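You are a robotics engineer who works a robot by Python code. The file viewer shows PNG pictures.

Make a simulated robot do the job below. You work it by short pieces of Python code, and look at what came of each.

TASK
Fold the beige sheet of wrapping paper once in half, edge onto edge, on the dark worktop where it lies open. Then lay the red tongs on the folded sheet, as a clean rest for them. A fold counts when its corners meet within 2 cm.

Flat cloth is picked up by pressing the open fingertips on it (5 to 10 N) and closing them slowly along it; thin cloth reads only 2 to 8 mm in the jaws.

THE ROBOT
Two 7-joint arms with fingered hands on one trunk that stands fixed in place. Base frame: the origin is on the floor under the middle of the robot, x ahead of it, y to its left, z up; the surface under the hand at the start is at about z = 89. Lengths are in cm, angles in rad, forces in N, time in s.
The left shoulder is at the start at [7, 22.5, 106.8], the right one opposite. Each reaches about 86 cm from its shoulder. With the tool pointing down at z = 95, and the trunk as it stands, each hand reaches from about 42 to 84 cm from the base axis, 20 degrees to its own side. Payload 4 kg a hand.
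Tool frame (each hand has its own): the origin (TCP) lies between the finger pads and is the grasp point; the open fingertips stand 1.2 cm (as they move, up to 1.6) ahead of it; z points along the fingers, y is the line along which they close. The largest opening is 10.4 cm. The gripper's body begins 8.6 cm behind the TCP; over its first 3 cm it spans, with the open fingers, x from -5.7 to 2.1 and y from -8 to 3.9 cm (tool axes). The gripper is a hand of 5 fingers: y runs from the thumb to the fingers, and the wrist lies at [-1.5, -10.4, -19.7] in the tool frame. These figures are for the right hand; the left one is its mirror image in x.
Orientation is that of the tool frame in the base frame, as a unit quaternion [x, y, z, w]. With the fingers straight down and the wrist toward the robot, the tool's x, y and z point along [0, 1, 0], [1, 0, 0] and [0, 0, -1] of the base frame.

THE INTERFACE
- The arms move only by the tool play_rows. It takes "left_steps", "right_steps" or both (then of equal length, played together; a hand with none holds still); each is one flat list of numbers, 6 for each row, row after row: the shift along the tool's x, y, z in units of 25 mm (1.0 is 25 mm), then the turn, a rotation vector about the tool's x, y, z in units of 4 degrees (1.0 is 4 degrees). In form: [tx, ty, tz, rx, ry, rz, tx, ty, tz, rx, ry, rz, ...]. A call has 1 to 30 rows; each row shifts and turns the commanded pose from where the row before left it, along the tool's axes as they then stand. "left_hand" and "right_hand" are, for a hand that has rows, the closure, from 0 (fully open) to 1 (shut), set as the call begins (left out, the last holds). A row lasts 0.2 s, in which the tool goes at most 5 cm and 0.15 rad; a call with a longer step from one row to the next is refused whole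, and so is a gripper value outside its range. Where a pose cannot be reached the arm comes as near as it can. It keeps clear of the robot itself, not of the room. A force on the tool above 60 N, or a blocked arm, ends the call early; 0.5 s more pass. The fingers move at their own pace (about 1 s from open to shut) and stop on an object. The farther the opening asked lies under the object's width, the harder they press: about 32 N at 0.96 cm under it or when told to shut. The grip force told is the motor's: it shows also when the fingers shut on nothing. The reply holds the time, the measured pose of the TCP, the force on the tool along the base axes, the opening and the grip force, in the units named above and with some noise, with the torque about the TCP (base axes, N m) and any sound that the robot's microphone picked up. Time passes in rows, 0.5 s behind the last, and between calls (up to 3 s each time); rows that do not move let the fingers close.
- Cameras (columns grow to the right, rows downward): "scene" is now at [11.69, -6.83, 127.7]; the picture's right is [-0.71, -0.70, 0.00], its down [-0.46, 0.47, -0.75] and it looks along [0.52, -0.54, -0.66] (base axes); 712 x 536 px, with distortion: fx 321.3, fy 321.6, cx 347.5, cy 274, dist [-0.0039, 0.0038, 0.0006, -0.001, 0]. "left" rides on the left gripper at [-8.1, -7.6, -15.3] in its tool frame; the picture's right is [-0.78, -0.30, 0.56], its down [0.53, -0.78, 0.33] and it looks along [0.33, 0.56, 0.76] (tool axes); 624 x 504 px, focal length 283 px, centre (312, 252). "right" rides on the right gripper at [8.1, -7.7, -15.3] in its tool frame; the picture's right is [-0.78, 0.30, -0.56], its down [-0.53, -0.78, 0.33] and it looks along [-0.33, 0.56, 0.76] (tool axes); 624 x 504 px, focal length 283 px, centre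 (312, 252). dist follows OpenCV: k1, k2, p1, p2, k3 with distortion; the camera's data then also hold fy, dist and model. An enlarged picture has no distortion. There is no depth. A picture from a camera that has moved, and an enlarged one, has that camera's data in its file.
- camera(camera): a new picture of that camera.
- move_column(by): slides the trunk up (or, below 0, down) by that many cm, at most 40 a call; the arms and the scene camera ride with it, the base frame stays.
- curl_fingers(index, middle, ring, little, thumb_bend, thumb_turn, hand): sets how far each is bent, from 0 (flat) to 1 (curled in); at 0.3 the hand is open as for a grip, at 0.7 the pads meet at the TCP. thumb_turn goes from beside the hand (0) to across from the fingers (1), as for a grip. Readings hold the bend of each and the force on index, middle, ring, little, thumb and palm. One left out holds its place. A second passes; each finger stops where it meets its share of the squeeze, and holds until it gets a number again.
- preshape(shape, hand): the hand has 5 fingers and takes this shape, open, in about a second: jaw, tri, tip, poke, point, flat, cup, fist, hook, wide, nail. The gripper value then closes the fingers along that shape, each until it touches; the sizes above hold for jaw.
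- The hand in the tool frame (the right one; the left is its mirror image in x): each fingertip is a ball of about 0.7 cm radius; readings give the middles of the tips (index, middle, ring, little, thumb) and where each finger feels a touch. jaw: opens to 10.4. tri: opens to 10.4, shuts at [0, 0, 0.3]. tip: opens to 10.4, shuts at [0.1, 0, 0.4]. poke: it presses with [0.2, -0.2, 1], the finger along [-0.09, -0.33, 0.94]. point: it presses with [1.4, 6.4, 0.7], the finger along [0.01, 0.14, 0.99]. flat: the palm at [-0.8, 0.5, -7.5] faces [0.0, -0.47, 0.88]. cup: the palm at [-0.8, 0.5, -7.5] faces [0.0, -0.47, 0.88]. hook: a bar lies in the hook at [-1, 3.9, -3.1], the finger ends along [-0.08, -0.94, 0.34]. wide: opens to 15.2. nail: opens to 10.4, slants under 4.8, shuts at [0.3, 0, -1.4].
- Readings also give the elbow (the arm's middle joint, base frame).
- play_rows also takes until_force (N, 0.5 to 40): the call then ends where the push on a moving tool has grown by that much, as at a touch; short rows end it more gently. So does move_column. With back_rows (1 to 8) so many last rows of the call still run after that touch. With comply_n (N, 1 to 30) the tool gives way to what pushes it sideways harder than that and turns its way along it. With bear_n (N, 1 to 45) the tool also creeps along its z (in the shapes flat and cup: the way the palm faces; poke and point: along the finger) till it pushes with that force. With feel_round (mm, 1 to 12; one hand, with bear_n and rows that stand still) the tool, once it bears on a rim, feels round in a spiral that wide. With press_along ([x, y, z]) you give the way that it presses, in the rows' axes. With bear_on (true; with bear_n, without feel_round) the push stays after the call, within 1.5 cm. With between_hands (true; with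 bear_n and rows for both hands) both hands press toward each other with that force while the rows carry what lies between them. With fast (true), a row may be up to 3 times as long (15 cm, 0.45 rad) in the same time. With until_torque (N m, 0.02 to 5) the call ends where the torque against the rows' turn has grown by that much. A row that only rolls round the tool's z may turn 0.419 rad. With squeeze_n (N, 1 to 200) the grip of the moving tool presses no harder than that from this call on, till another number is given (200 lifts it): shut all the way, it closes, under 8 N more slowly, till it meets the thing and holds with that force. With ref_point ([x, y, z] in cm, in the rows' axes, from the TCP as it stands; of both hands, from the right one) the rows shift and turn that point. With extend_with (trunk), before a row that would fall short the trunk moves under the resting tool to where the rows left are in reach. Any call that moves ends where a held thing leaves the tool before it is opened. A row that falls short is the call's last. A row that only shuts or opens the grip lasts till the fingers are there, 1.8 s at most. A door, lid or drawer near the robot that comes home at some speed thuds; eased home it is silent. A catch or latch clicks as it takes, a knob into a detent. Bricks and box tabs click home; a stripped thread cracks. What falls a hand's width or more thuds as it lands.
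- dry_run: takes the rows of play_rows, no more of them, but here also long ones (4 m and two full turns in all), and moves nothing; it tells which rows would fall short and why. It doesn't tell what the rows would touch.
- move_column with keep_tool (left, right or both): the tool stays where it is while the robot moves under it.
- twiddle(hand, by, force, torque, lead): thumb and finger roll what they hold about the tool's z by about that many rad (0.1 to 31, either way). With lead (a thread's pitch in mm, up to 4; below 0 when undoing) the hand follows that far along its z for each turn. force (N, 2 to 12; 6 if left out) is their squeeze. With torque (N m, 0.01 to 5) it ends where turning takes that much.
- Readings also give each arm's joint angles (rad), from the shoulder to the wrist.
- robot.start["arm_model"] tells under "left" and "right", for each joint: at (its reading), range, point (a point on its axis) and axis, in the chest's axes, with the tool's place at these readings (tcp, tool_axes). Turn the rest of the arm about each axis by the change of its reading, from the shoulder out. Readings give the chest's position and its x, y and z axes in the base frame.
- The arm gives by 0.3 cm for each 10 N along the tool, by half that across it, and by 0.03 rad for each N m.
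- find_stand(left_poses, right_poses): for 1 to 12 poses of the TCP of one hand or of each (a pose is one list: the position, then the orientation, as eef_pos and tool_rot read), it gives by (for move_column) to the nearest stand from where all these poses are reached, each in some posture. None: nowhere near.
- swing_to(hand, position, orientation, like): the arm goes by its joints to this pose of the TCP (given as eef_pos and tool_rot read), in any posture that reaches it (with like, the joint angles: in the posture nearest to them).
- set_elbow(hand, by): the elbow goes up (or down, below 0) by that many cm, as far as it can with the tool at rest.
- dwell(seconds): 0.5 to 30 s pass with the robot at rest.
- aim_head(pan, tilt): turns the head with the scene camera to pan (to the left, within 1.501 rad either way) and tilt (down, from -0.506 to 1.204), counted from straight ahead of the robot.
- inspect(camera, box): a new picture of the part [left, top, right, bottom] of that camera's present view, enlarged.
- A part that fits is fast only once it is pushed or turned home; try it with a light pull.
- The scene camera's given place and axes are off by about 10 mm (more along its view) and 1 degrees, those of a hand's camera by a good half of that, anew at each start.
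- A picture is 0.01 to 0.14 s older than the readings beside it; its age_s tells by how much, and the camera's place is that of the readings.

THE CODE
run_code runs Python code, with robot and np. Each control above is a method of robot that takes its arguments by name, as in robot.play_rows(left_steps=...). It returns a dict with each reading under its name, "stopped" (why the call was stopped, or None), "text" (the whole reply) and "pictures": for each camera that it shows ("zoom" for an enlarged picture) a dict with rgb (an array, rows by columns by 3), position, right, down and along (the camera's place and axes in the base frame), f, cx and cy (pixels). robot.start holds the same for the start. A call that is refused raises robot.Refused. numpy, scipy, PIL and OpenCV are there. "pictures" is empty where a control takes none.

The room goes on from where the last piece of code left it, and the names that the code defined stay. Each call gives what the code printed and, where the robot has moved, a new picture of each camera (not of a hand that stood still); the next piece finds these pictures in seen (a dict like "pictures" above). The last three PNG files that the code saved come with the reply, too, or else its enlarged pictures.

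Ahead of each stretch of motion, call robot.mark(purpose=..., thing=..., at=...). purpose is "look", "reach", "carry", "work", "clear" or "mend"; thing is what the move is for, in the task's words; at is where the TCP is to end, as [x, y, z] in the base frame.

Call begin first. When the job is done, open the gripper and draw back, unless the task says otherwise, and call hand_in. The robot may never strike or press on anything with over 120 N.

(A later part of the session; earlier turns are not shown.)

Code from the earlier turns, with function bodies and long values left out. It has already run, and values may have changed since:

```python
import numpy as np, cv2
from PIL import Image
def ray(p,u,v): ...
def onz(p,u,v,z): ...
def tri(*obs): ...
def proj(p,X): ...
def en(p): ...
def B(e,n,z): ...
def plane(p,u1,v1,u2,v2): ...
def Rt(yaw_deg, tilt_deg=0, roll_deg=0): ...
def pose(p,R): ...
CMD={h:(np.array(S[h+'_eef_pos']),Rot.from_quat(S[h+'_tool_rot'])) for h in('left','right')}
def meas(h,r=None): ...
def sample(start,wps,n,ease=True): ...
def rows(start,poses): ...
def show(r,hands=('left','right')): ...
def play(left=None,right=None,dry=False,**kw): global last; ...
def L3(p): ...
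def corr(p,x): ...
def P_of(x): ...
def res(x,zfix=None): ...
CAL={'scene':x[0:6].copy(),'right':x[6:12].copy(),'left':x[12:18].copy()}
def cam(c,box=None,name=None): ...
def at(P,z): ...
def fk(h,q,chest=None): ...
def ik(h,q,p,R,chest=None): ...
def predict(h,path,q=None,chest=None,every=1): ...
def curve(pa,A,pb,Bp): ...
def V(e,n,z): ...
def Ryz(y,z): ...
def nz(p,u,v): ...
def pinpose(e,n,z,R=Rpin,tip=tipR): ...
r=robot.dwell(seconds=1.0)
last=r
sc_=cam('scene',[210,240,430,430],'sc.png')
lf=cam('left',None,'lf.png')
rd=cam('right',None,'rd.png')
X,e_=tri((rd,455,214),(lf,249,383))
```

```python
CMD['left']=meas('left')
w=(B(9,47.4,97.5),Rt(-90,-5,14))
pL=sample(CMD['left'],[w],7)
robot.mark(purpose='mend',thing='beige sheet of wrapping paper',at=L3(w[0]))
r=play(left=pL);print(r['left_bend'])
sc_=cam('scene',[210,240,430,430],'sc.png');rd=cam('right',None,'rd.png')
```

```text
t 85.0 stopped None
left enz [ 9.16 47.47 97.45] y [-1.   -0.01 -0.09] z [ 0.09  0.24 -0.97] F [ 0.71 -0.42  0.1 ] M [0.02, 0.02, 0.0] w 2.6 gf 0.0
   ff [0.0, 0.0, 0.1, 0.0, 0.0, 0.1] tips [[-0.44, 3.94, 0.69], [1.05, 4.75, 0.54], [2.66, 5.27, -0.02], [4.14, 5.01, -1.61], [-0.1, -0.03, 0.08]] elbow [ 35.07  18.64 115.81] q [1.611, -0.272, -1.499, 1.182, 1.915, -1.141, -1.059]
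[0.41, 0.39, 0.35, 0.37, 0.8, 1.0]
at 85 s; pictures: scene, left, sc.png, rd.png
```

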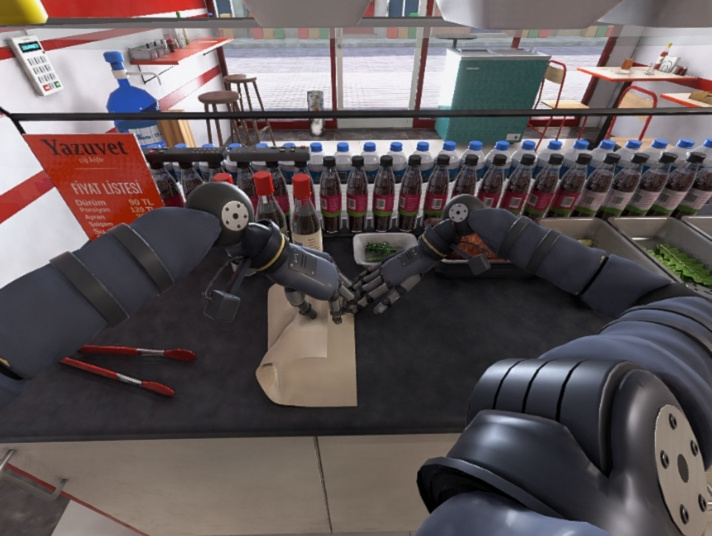

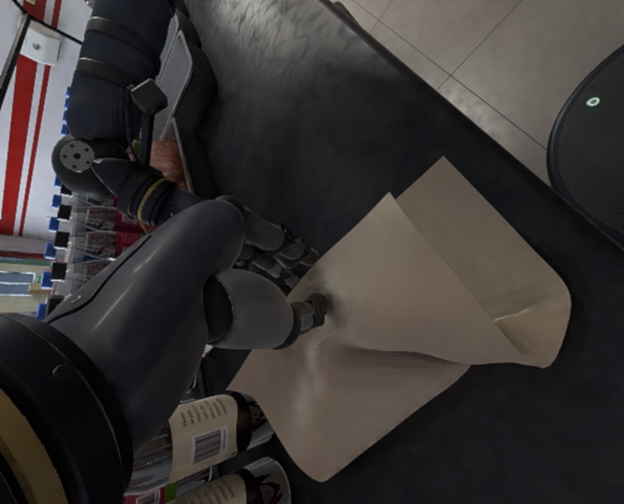

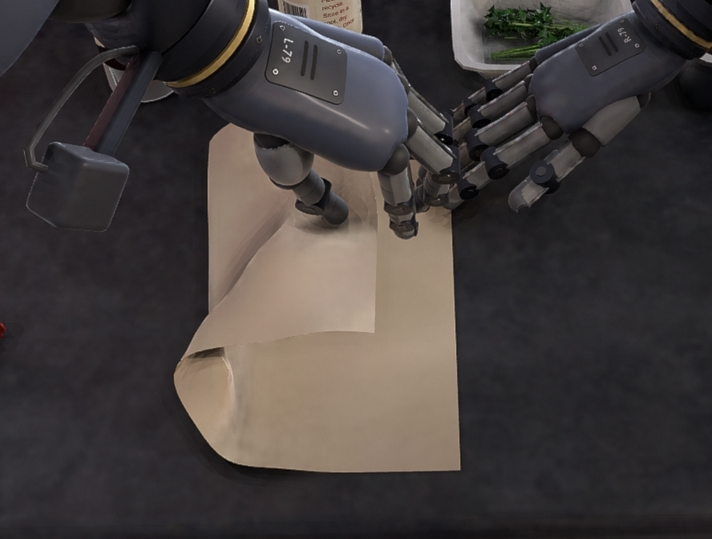

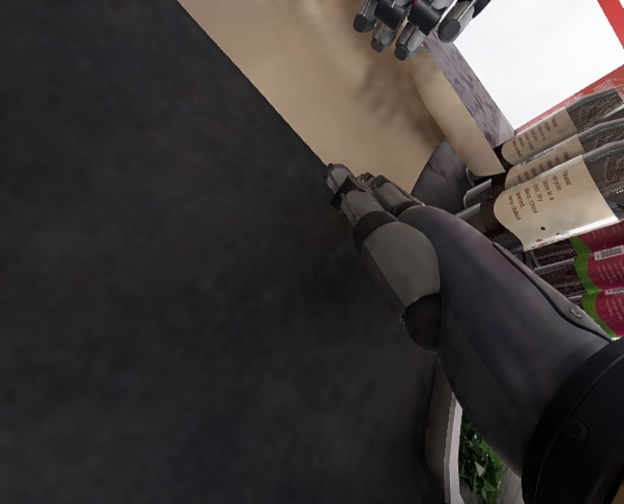

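```python
lf=corr(seen['left'],CAL['left'])
X,e_=tri((sc_,374,332),(lf,389,192));print('NL',en(X),e_)
X,e_=tri((rd,505,171),(lf,228,388));print('FL',en(X),e_)
w=(B(9.5,43.8,98.5),Rt(-90,-5,14))
pL=sample(CMD['left'],[w],7)
robot.mark(purpose='mend',thing='beige sheet of wrapping paper',at=L3(w[0]))
r=play(left=pL);print(r['left_bend'])
sc_=cam('scene',[210,240,430,430],'sc.png');rd=cam('right',None,'rd.png')
```

```text
NL [ 6.61 39.22 97.72] [0.0, 0.0]
FL [ 9.38 62.25 96.39] [0.02, 0.02]
t 87.0 stopped None
left enz [ 9.53 43.74 98.7 ] y [-1.   -0.   -0.09] z [ 0.09  0.24 -0.97] F [ 0.07 -0.35 -0.4 ] M [0.0, 0.0, 0.0] w 3.05 gf 0.1
   ff [0.0, 0.1, 0.1, 0.0, 0.0, 0.0] tips [[-0.53, 4.52, 0.75], [1.11, 5.24, 0.39], [2.66, 5.27, -0.02], [4.14, 5.01, -1.61], [-0.1, -0.03, 0.08]] elbow [ 38.35  17.07 116.89] q [1.641, -0.168, -1.504, 1.384, 1.909, -1.107, -0.956]
[0.38, 0.35, 0.35, 0.37, 0.8, 1.0]
at 87 s; pictures: scene, left, sc.png, rd.png
```

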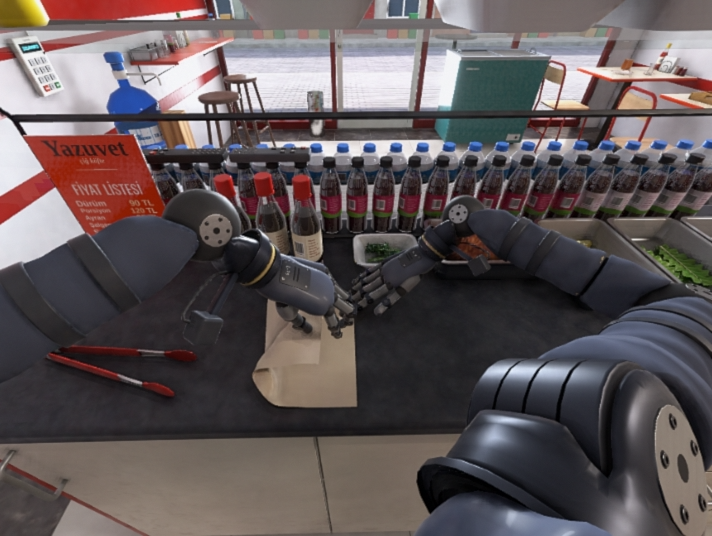

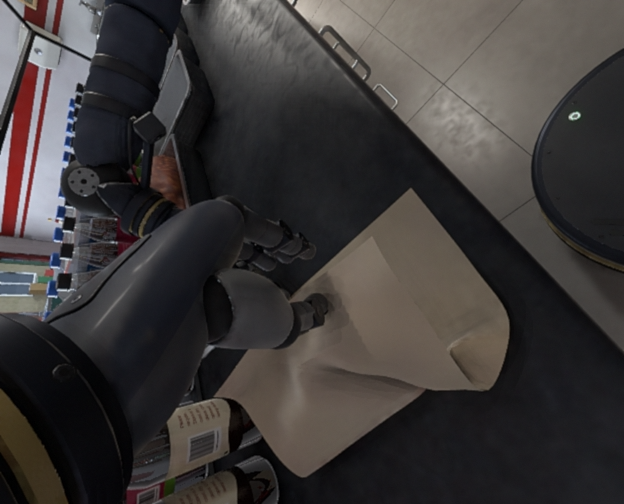

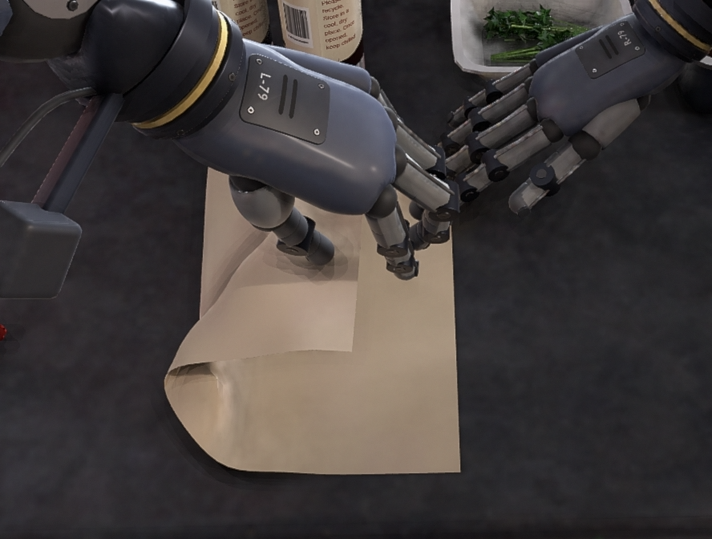

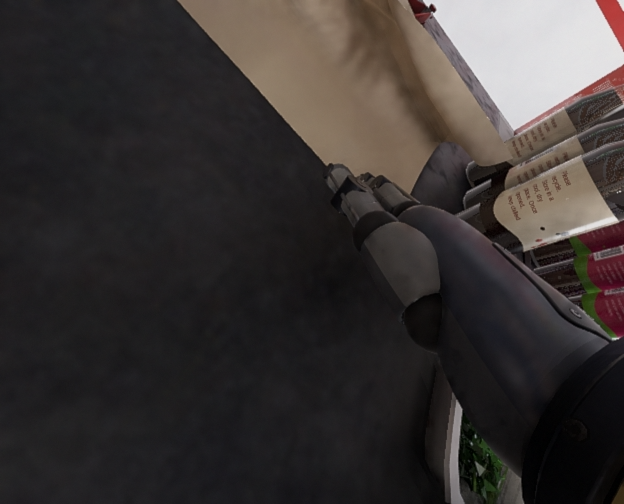

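```python
lf=corr(seen['left'],CAL['left'])
X,e_=tri((sc_,352,351),(lf,373,235));print('NL',en(X),e_)
X,e_=tri((rd,514,158),(lf,215,393));print('FL',en(X),e_)
print('near edge');curve(sc_,[(310,349),(270,354),(230,360),(190,365),(165,382),(185,425),(215,457),(250,470),(330,472)],lf,[(373,235),(405,290),(440,340),(470,383),(488,390),(503,365),(510,325),(495,290),(455,240),(411,188)])
l9=cam('left',[280,220,530,420],'l9.png');s9=cam('scene',[245,300,365,415],'s9.png')
```

```text
NL [ 7.71 38.54 97.31] [0.03, 0.03]
FL [ 9.43 61.6  97.38] [0.04, 0.04]
near edge
(310, 349) [ 9.73 38.43 97.77] [0.0, 0.0]
(270, 354) [11.88 38.84 96.76] [0.01, 0.01]
(230, 360) [14.05 39.04 95.97] [0.0, 0.0]
(190, 365) [16.32 39.35 95.07] [0.01, 0.01]
(165, 382) [ 15.3   34.42 101.53] [0.0, 0.0]
(185, 425) [18.   39.92 88.  ] [0.0, 0.0]
(215, 457) [20.13 46.54 71.34] [0.0, 0.0]
(250, 470) [13.45 36.12 90.11] [0.0, 0.0]
(330, 472) [14.87 59.88 41.72] [0.0, 0.0]
at 87 s; pictures: l9.png, s9.png
```

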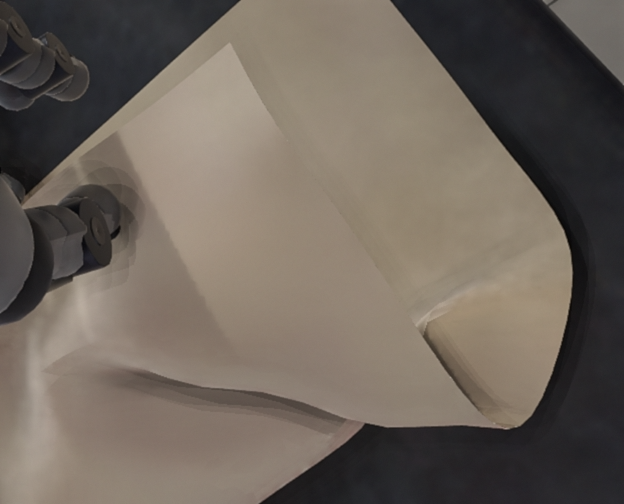

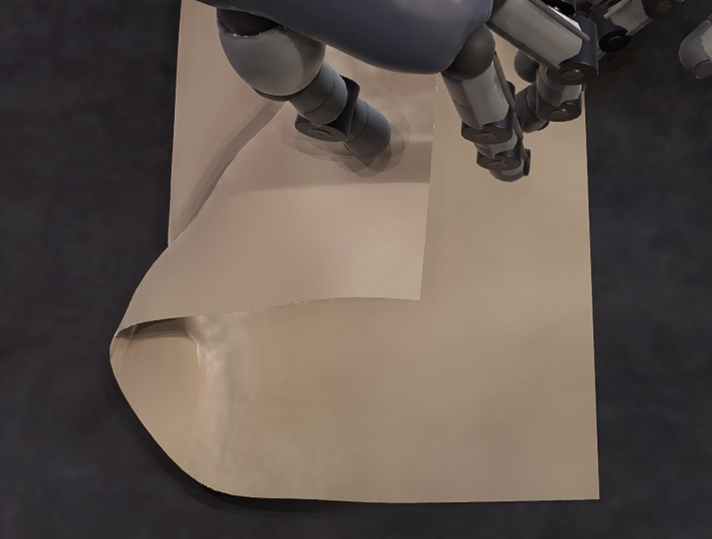

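```python
CMD['left']=meas('left')
Rq=Rt(-90,-21,12)
wA=(B(8.6,45.8,97.5),Rq);wB=(B(10.5,46.5,97.2),Rq)
pL=sample(CMD['left'],[wA,wB],8)
play(left=pL,dry=True)
d=robot.dry_run(left_steps=rows(CMD['left'],pL))
if 'every row' in d['text']:
    robot.mark(purpose='mend',thing='beige sheet of wrapping paper',at=L3(wB[0]))
    r=play(left=pL,left_hand=0.55,squeeze_n=12)
    sc_=cam('scene',[245,270,385,415],'sc.png');rd=cam('right',[250,0,530,220],'rd.png')
```

```text
every row is in reach
left fingertips at the last pose, as now bent (base frame): [[37.3, -28.1, 94.7], [37.8, -29.7, 95.0], [38.6, -31.0, 95.6], [39.2, -32.1, 97.5], [40.4, -25.4, 96.9]]
t 89.4 stopped None
left enz [10.44 46.44 97.09] y [-0.94  0.01 -0.34] z [ 0.34  0.21 -0.92] F [-0.28 -0.99 -0.7 ] M [-0.02, -0.02, 0.01] w 4.65 gf 0.0
   ff [0.0, 0.0, 0.0, 0.0, 0.1, 0.0] tips [[-0.58, 3.01, 0.37], [1.11, 2.9, 0.45], [2.7, 3.07, -0.01], [4.16, 3.35, -1.33], [0.13, -3.03, 0.33]] elbow [ 33.09  19.54 119.09] q [1.721, -0.342, -1.587, 1.18, 1.84, -1.23, -0.955]
at 90 s; pictures: scene, left, sc.png, rd.png
```

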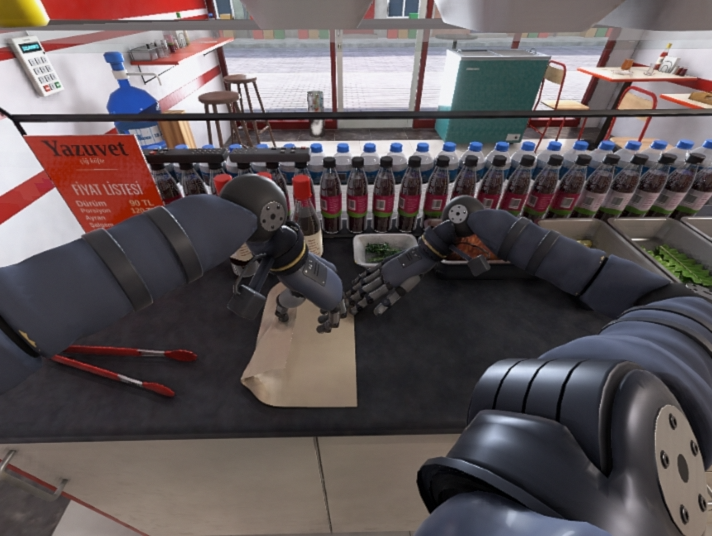

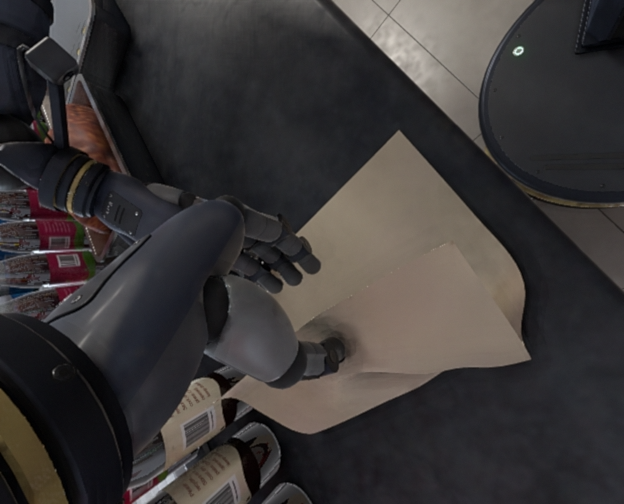

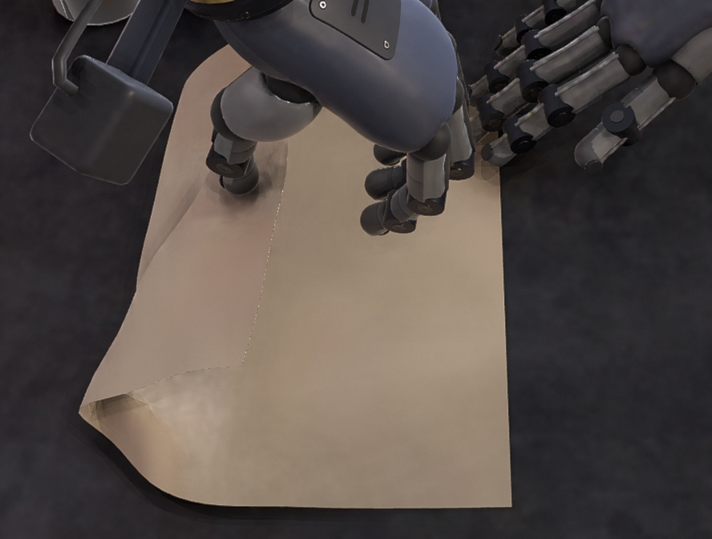

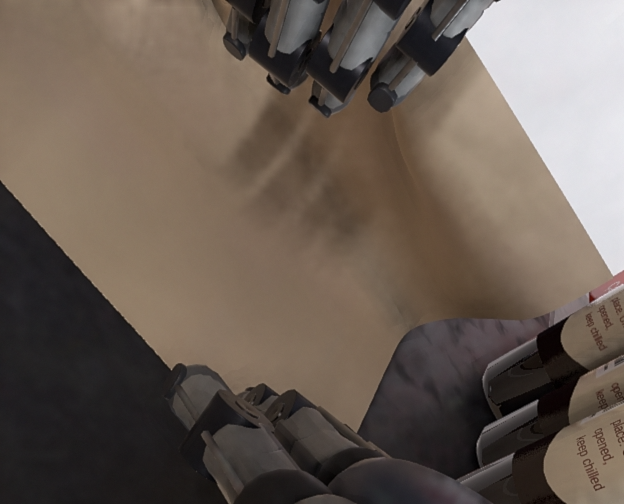

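```python
lf=corr(seen['left'],CAL['left']);pl,Rl_=meas('left')
X,e_=tri((sc_,243,366),(lf,452,241));print('NL',en(X),e_,Rl_.inv().apply(X-pl))
X,e_=tri((rd,612,277),(lf,222,399));print('FL',en(X),e_,Rl_.inv().apply(X-pl))
curve(sc_,[(265,290),(277,220),(283,180),(287,150)],lf,[(452,241),(400,268),(350,294),(296,332)])
print('thumb',en(pl+Rl_.apply(last['left_fingertips'][4])))
```

```text
NL [12.21 37.24 98.37] [0.0, 0.0] [-8.86 -2.15 -2.51]
FL [12.04 60.18 98.16] [0.65, 0.65] [13.55 -1.78  2.45]
(265, 290) [11.77 40.46 98.51] [0.0, 0.0]
(277, 220) [11.49 43.12 99.44] [0.0, 0.0]
(283, 180) [11.45 45.08 99.57] [0.0, 0.0]
(287, 150) [11.46 46.73 99.56] [0.01, 0.01]
thumb [13.39 46.61 97.85]
at 90 s; pictures: none, as the robot has not moved
```

```python
wA=(B(12.4,46.6,97.9),Rt(-90,-21,12));wB=(B(16,47,100.3),Rt(-90,-6,12));wC=(B(20,47.3,101),Rt(-90,10,12))
pL=sample(CMD['left'],[wA],3,ease=False)+sample(wA,[wB,wC],12)
play(left=pL,dry=True)
robot.mark(purpose='mend',thing='beige sheet of wrapping paper',at=L3(wC[0]))
r=play(left=pL,left_hand=0.9)
sc_=cam('scene',[170,250,390,430],'sc.png');rd=cam('right',None,'rd.png')
```

```text
every row is in reach
left fingertips at the last pose, as now bent (base frame): [[45.1, -21.1, 100.8], [46.3, -22.2, 101.1], [47.4, -23.2, 101.9], [48.3, -24.0, 103.5], [49.8, -17.3, 99.9]]
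t 93.2 stopped None
left enz [ 20.15  47.18 100.62] y [-0.98  0.    0.19] z [-0.19  0.21 -0.96] F [ 0.35 -0.92  1.1 ] M [-0.03, 0.01, -0.02] w 1.1 gf 0.0
   ff [0.1, 0.0, 0.0, 0.0, 0.0, 0.0] tips [[-0.63, 1.19, 0.37], [1.1, 1.18, 0.31], [2.67, 1.36, 0.02], [4.22, 1.4, -1.2], [0.02, -1.29, 0.34]] elbow [ 42.03  14.72 115.7 ] q [1.606, -0.04, -1.499, 1.063, 2.327, -1.225, -1.41]
at 94 s; pictures: scene, left, sc.png, rd.png
```

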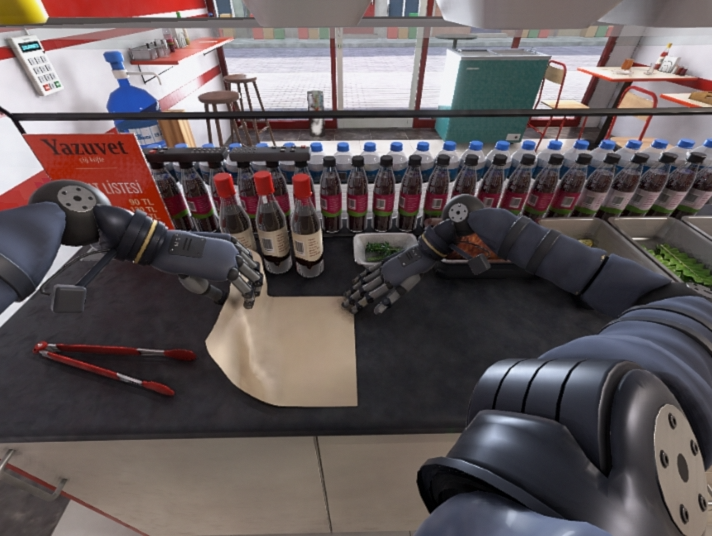

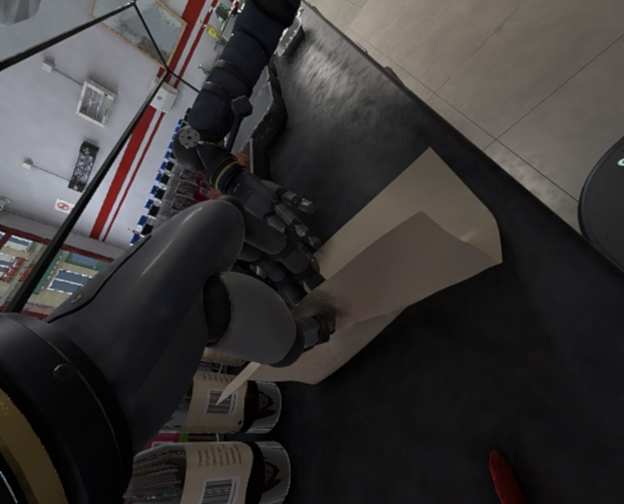

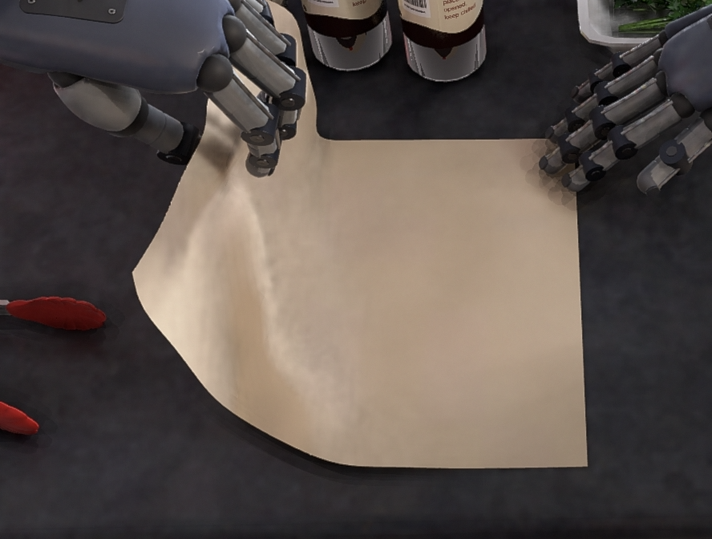

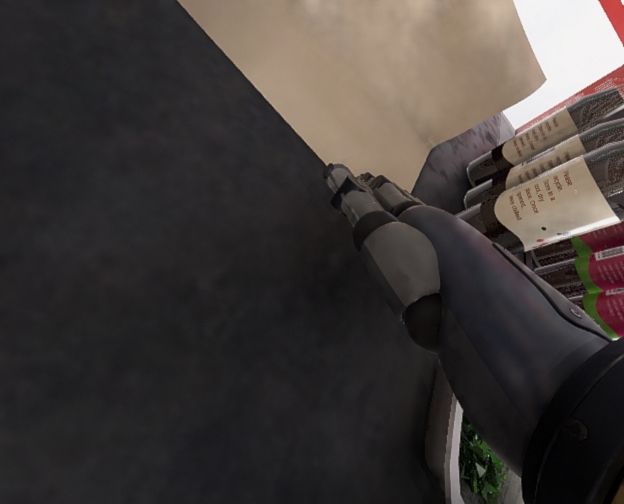

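```python
lf=corr(seen['left'],CAL['left']);pl,Rl_=meas('left')
for k,(a_,b_) in {'NL':((133,273),(421,210)),'k1':((147,313),(465,242)),'k2':((220,403),(502,263)),'k3':((345,465),(492,212)),'NR':((587,466),(429,147))}.items():
    X,e_=tri((sc_,*a_),(lf,*b_));print(k,en(X),e_,Rl_.inv().apply(X-pl))
X,e_=tri((rd,546,79),(lf,217,404));print('FL',en(X),e_,Rl_.inv().apply(X-pl))
X,e_=tri((rd,430,149),(lf,316,384));print('far corner',en(X),e_, en(onz(sc_,322,138,89.1)))
l9=cam('left',[290,130,520,400],'l9.png');s9=cam('scene',[195,280,325,415],'s9.png');r9=cam('right',[330,0,570,210],'r9.png')
```

```text
NL [ 21.59  38.01 103.43] [0.05, 0.05] [-8.31 -0.92 -4.9 ]
k1 [ 21.95  37.93 100.37] [0.14, 0.14] [-9.01 -1.86 -2.05]
k2 [20.29 37.69 93.3 ] [0.03, 0.03] [-10.78  -1.58   5.  ]
k3 [14.43 36.11 89.96] [0.02, 0.02] [-13.27   3.53   8.95]
NR [ 2.26 36.22 89.36] [0.05, 0.05] [-13.84  15.36  11.81]
FL [ 21.85  61.1  100.63] [0.08, 0.08] [13.69 -1.6   2.62]
far corner [19.55 59.8  89.43] [0.31, 0.31] [19.78 60.11 89.1 ]
at 94 s; pictures: l9.png, s9.png, r9.png
```

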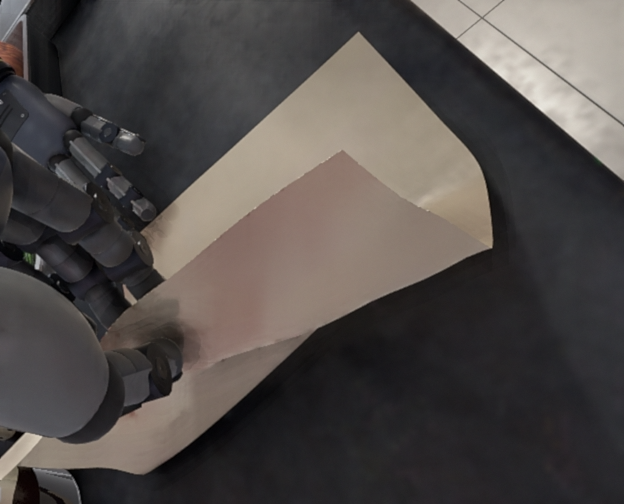

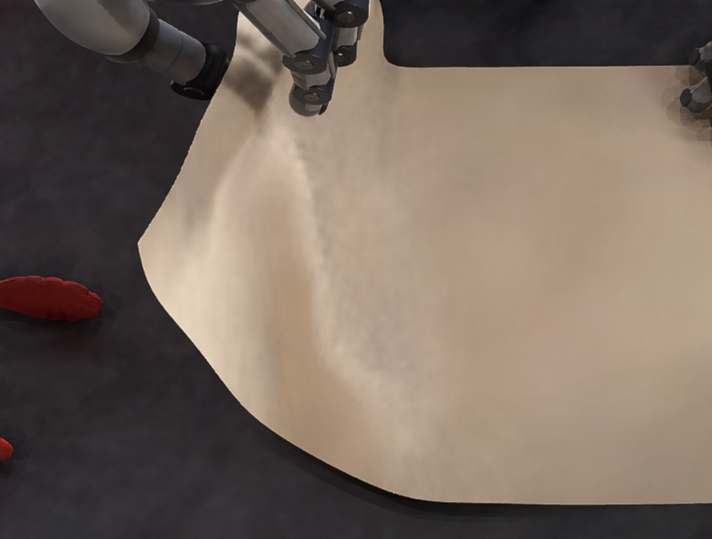

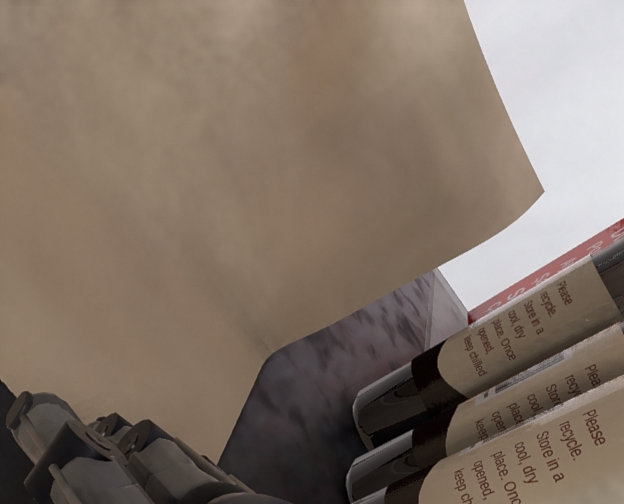

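```python
CMD['left']=meas('left')
P1=(B(16.5,46.4,102.2),Rt(-90,-5,15));P2=(B(11,45.8,101.8),Rt(-90,-18,17));P3=(B(6.3,45.5,98.3),Rt(-90,-18,18))
pL=sample(CMD['left'],[P1,P2,P3],20)
predict('left',pL,every=4)
d=robot.dry_run(left_steps=rows(CMD['left'],pL));print(d['text'])
if 'every row' in d['text']:
    robot.mark(purpose='work',thing='beige sheet of wrapping paper',at=L3(P3[0]))
    r=play(left=pL)
    sc_=cam('scene',[210,240,430,430],'sc.png');rd=cam('right',None,'rd.png')
```

```text
0 elbow [ 41.83  14.43 115.83] wrist [ 33.73  44.31 118.24] q [ 1.61 -0.04 -1.5   1.08  2.32 -1.22 -1.4 ] err 0.000
4 elbow [ 41.21  14.64 118.41] wrist [ 30.15  43.57 120.69] q [ 1.69 -0.05 -1.55  1.16  2.26 -1.17 -1.32] err 0.000
8 elbow [ 38.88  15.52 122.07] wrist [ 23.47  42.48 122.82] q [ 1.82 -0.12 -1.61  1.25  2.16 -1.11 -1.17] err 0.000
12 elbow [ 34.11  17.15 125.28] wrist [ 14.84  41.43 123.36] q [ 1.94 -0.27 -1.68  1.29  2.07 -1.07 -1.01] err 0.000
16 elbow [ 32.3   18.1  124.81] wrist [ 11.57  40.94 121.25] q [ 1.93 -0.33 -1.7   1.31  2.04 -1.01 -0.95] err 0.000
19 elbow [ 31.51  18.58 124.3 ] wrist [ 10.3   40.82 119.81] q [ 1.92 -0.36 -1.72  1.31  2.02 -0.97 -0.92] err 0.000
every row is in reach
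left fingertips at the last pose, as now bent (base frame): [[35.6, -28.2, 97.5], [36.6, -29.5, 98.1], [37.4, -30.7, 98.8], [37.7, -31.9, 100.3], [37.6, -27.0, 98.5]]
t 98.4 stopped None
left enz [ 6.12 45.5  98.39] y [-0.95 -0.   -0.31] z [ 0.3   0.31 -0.9 ] F [ 0.14 -0.28 -0.5 ] M [-0.02, -0.01, -0.01] w 1.1 gf 0.1
   ff [0.1, 0.0, 0.0, 0.0, 0.0, 0.1] tips [[-0.63, 1.19, 0.37], [1.1, 1.18, 0.31], [2.67, 1.36, 0.02], [4.22, 1.4, -1.2], [0.02, -1.29, 0.34]] elbow [ 32.16  19.19 121.37] q [1.808, -0.356, -1.618, 1.304, 1.854, -1.08, -0.871]
at 99 s; pictures: scene, left, sc.png, rd.png
```

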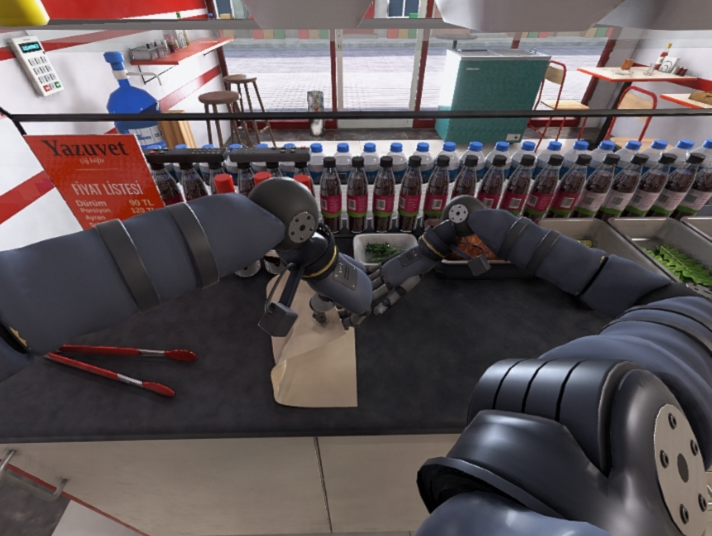

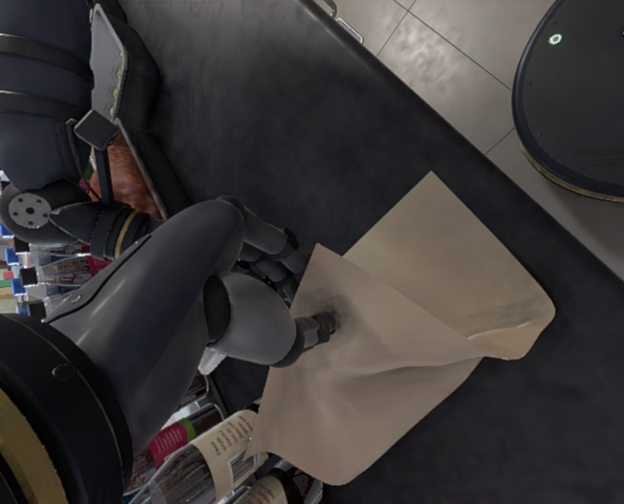

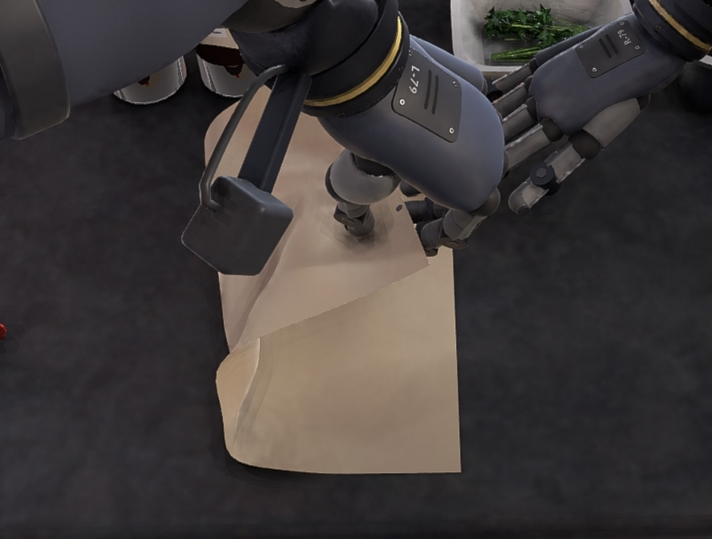

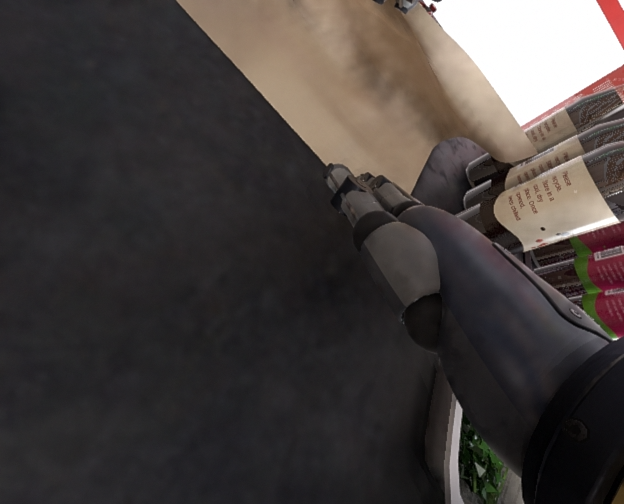

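```python
lf=corr(seen['left'],CAL['left']);pl,Rl_=meas('left')
X,e_=tri((sc_,429,263),(lf,318,242));print('NL',en(X),e_,Rl_.inv().apply(X-pl))
X2,e_=tri((rd,537,153),(lf,242,461));print('FL',en(X2),e_,Rl_.inv().apply(X2-pl))
curve(sc_,[(380,287),(330,308),(280,330)],lf,[(318,242),(380,281),(440,320),(480,352)])
curve(sc_,[(418,232),(408,205)],lf,[(318,242),(303,278),(290,312),(270,368)])
```

```text
NL [  3.83  41.72 100.05] [0.05, 0.05] [-2.87  1.67 -3.36]
FL [12.51 63.6  98.4 ] [0.14, 0.14] [16.57 -6.14  7.51]
(380, 287) [ 6.3  40.97 99.23] [0.01, 0.01]
(330, 308) [ 8.81 40.17 98.64] [0.01, 0.01]
(280, 330) [11.4  39.69 97.51] [0.0, 0.0]
(418, 232) [ 4.38 44.4  99.36] [0.0, 0.0]
(408, 205) [ 4.94 46.81 98.82] [0.0, 0.0]
at 99 s; pictures: none, as the robot has not moved
```

```python
robot.mark(purpose='work',thing='beige sheet of wrapping paper',at=L3(B(6.5,41,98)))
r=play(left=[CMD['left']],left_hand=0.99,squeeze_n=3)
P4=(B(6.5,41,98),Rt(-90,-20,32))
pL=sample(CMD['left'],[P4],9)
d=robot.dry_run(left_steps=rows(CMD['left'],pL));print(d['text'])
if 'every row' in d['text']:
    r=play(left=pL)
    sc_=cam('scene',[210,240,430,430],'sc.png');rd=cam('right',None,'rd.png')
```

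```text
t 100.0 stopped None
left enz [ 6.09 45.5  98.3 ] y [-0.95 -0.   -0.31] z [ 0.3   0.31 -0.9 ] F [ 0.64 -0.07  0.  ] M [0.01, -0.02, 0.0] w 0.0 gf 0.1
   ff [0.0, 0.1, 0.1, 0.0, 0.0, 0.0] tips [[-0.57, 0.7, 0.5], [1.14, 0.66, 0.49], [2.67, 0.29, 0.1], [4.19, 0.7, -1.18], [0.02, -0.83, 0.37]] elbow [ 32.16  19.19 121.37] q [1.808, -0.356, -1.62, 1.306, 1.854, -1.08, -0.871]
every row is in reach
left fingertips at the last pose, as now bent (base frame): [[33.3, -24.5, 97.2], [34.2, -25.7, 98.1], [34.9, -26.6, 99.5], [34.7, -27.5, 101.0], [34.5, -24.0, 98.0]]
t 102.7 stopped None
left enz [ 6.46 41.06 98.03] y [-0.94  0.   -0.34] z [ 0.29  0.53 -0.8 ] F [-0.07  0.35  1.3 ] M [0.01, -0.03, 0.02] w 0.0 gf 2.8
   ff [0.1, 0.0, 0.0, 0.0, 0.1, 0.1] tips [[-0.6, 0.5, 0.51], [1.27, 0.42, 0.5], [2.86, -0.07, 0.07], [4.25, 0.31, -1.18], [-0.02, -0.84, 0.51]] elbow [ 37.26  17.03 120.7 ] q [1.782, -0.188, -1.604, 1.742, 1.466, -0.963, -0.606]
at 103 s; pictures: scene, left, sc.png, rd.png
```

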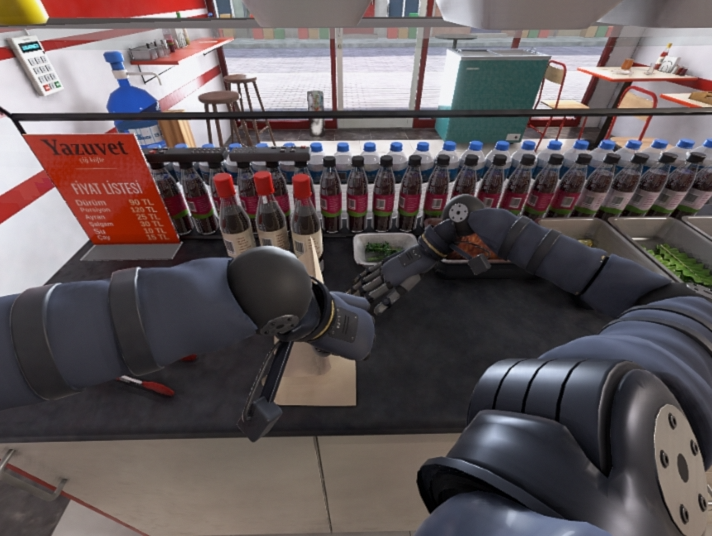

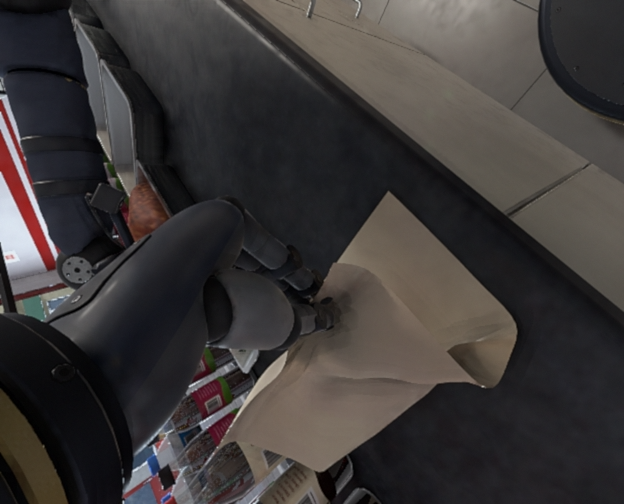

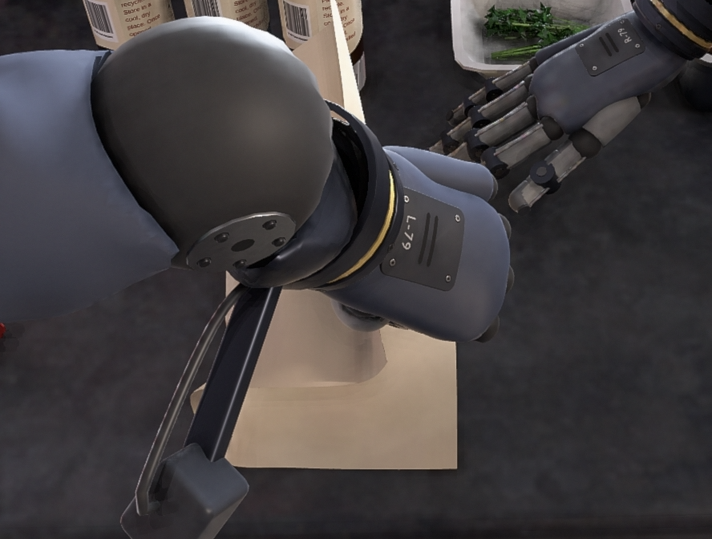

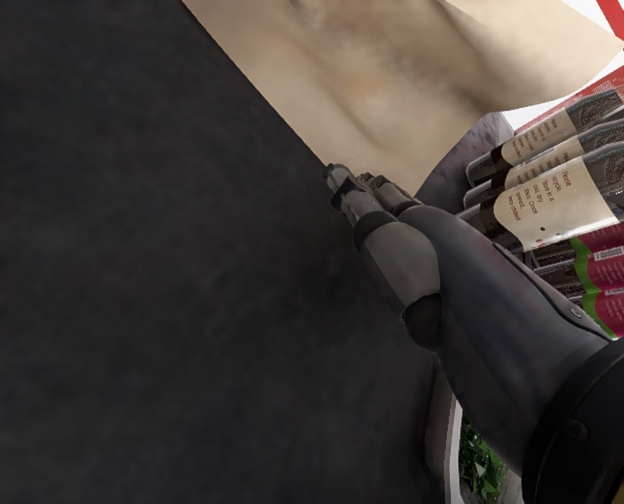

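```python
lf=corr(seen['left'],CAL['left'])
def avg(c,box,n=4,name=None,gain=1):
    ps=[robot.inspect(camera=c,box=box)['pictures']['zoom'] for i in range(n)]
    m=np.mean([p['rgb'].astype(float) for p in ps],0)
    if gain!=1:
        g=m.mean(2,keepdims=True);b_=cv2.GaussianBlur(g,(0,0),25)[...,None];m=m+(g-b_)*(gain-1)
    if name: Image.fromarray(np.clip(m,0,255).astype(np.uint8)).save(name)
    return corr(ps[0],CAL[c])
l9=avg('left',[390,290,530,410],name='l9.png',gain=2.5)
l8=avg('left',[210,180,540,490],name='l8.png',gain=2.5)
r9=avg('right',[180,0,624,220],name='r9.png',gain=2.5)
X2,e_=tri((rd,622,42),(lf,218,444));print('FL',en(X2),e_)
```

```text
FL [  8.83  58.25 104.2 ] [0.33, 0.33]
at 103 s; pictures: l9.png, l8.png, r9.png
```

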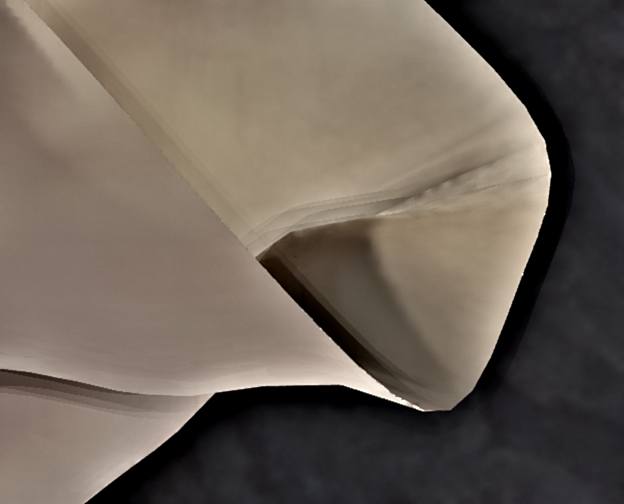

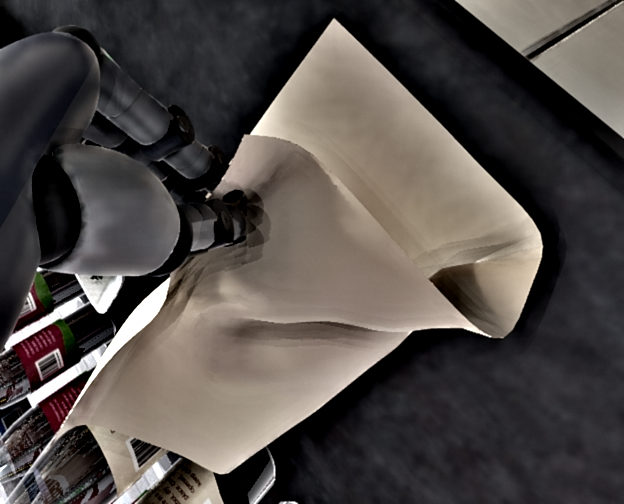

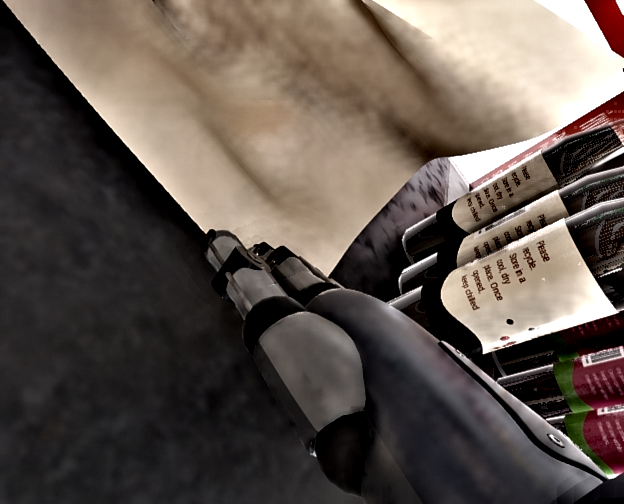

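```python
Q1=(B(13,40.5,102),Rt(-90,-8,26));Q2=(B(21,40.5,101),Rt(-90,16,22));Q3=(B(28,40.6,95.5),Rt(-90,42,20))
pL=sample(CMD['left'],[Q1,Q2,Q3],20)
predict('left',pL,every=4)
d=robot.dry_run(left_steps=rows(CMD['left'],pL));print(d['text'])
if 'every row' in d['text']:
    robot.mark(purpose='mend',thing='beige sheet of wrapping paper',at=L3(Q3[0]))
    r=play(left=pL);show(r,['right'])
    sc_=avg('scene',[150,260,390,440],name='sc.png',gain=2);rd=cam('right',None,'rd.png')
```

```text
0 elbow [ 37.96  16.38 120.92] wrist [ 11.18  31.95 118.58] q [ 1.78 -0.16 -1.59  1.74  1.5  -0.97 -0.64] err 0.000
4 elbow [ 42.15  13.56 119.75] wrist [ 17.9   32.89 121.56] q [ 1.73 -0.01 -1.5   1.72  1.69 -1.01 -0.8 ] err 0.000
8 elbow [ 46.77   9.38 114.13] wrist [ 28.56  33.9  119.77] q [ 1.55  0.18 -1.39  1.67  1.91 -1.02 -1.06] err 0.000
12 elbow [ 48.36   5.81 107.35] wrist [ 39.14  34.66 114.25] q [ 1.33  0.29 -1.24  1.51  2.16 -1.11 -1.36] err 0.000
16 elbow [ 47.46   4.36 102.31] wrist [ 46.05  35.09 106.63] q [ 1.16  0.3  -1.14  1.31  2.34 -1.24 -1.59] err 0.000
19 elbow [ 46.57   4.33 100.46] wrist [ 48.51  35.25 102.67] q [ 1.1   0.28 -1.11  1.19  2.41 -1.32 -1.68] err 0.000
every row is in reach
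left fingertips at the last pose, as now bent (base frame): [[47.7, -9.4, 95.4], [49.2, -10.2, 95.8], [50.9, -10.5, 96.3], [52.2, -10.5, 97.7], [48.9, -8.9, 94.7]]
t 107.3 stopped None
left enz [27.9  40.72 95.56] y [-0.74 -0.    0.67] z [-0.63  0.35 -0.7 ] F [-0.14  0.57  0.5 ] M [-0.01, -0.03, 0.02] w 0.0 gf 2.8
   ff [0.0, 0.0, 0.0, 0.0, 0.0, 0.0] tips [[-0.56, 0.45, 0.52], [1.27, 0.42, 0.5], [2.86, -0.07, 0.07], [4.25, 0.31, -1.18], [0.01, -1.0, 0.48]] elbow [ 46.82   4.6  100.38] q [1.093, 0.276, -1.096, 1.199, 2.4, -1.319, -1.676]
t 107.3 stopped None
right enz [-6.92 57.7  87.49] y [ 0.98 -0.21  0.03] z [ 0.03  0.   -1.  ] F [2.12 0.42 5.3 ] M [0.51, -0.38, -0.03] w 0.0 gf 0.1
   ff [0.0, 0.2, 0.1, 0.0, 0.0, 0.1] tips [[1.26, 9.59, -2.49], [-1.06, 10.52, -1.86], [-3.33, 9.65, -2.31], [-5.42, 7.57, -3.55], [4.11, 5.63, -4.68]] elbow [-37.64  38.02 105.86] q [-0.798, 1.192, 0.817, 1.852, 1.888, -1.267, -1.073]
at 108 s; pictures: scene, left, sc.png, rd.png
```

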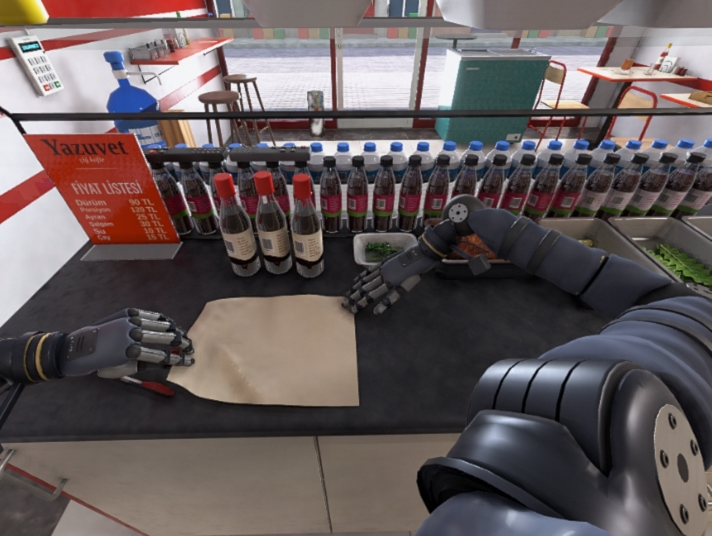

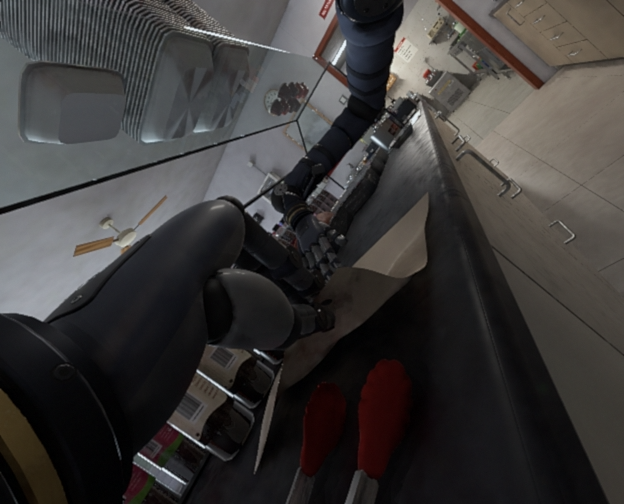

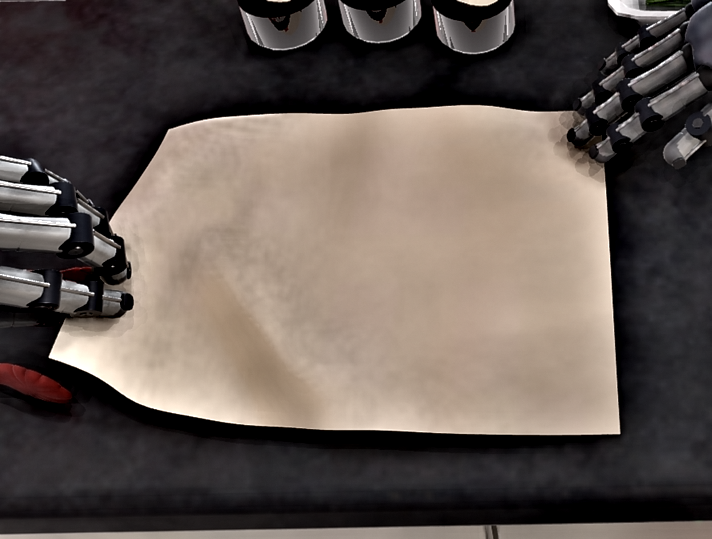

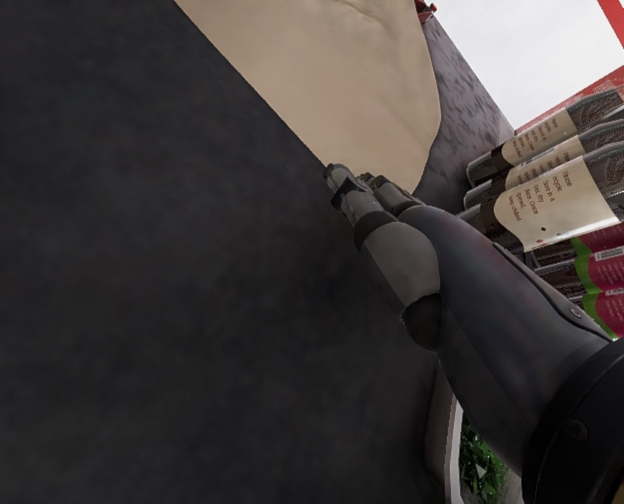

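```python
l7=avg('left',[300,170,450,330],name='l7.png',gain=2)
robot.mark(purpose='mend',thing='beige sheet of wrapping paper',at=L3(CMD['left'][0]))
w=(B(27.6,40.7,95.6),Rt(-90,44,20))
r=play(left=[w,w],left_hand=0.86,squeeze_n=12)
sc_=avg('scene',[150,260,390,440],name='sc.png',gain=2);l8=avg('left',[300,170,450,330],name='l8.png',gain=2)
```

```text
t 108.7 stopped None
left enz [27.51 40.82 95.68] y [-0.72 -0.    0.69] z [-0.65  0.35 -0.68] F [ 0.21 -0.49  0.4 ] M [-0.03, -0.03, -0.02] w 1.48 gf 0.0
   ff [0.0, 0.0, 0.0, 0.0, 0.1, 0.1] tips [[-0.55, 1.45, 0.33], [1.16, 1.48, 0.42], [2.71, 1.3, 0.05], [4.23, 1.46, -1.24], [0.11, -1.46, 0.27]] elbow [46.03  4.45 99.74] q [1.079, 0.264, -1.086, 1.187, 2.416, -1.321, -1.681]
at 109 s; pictures: scene, left, l7.png, sc.png, l8.png
```

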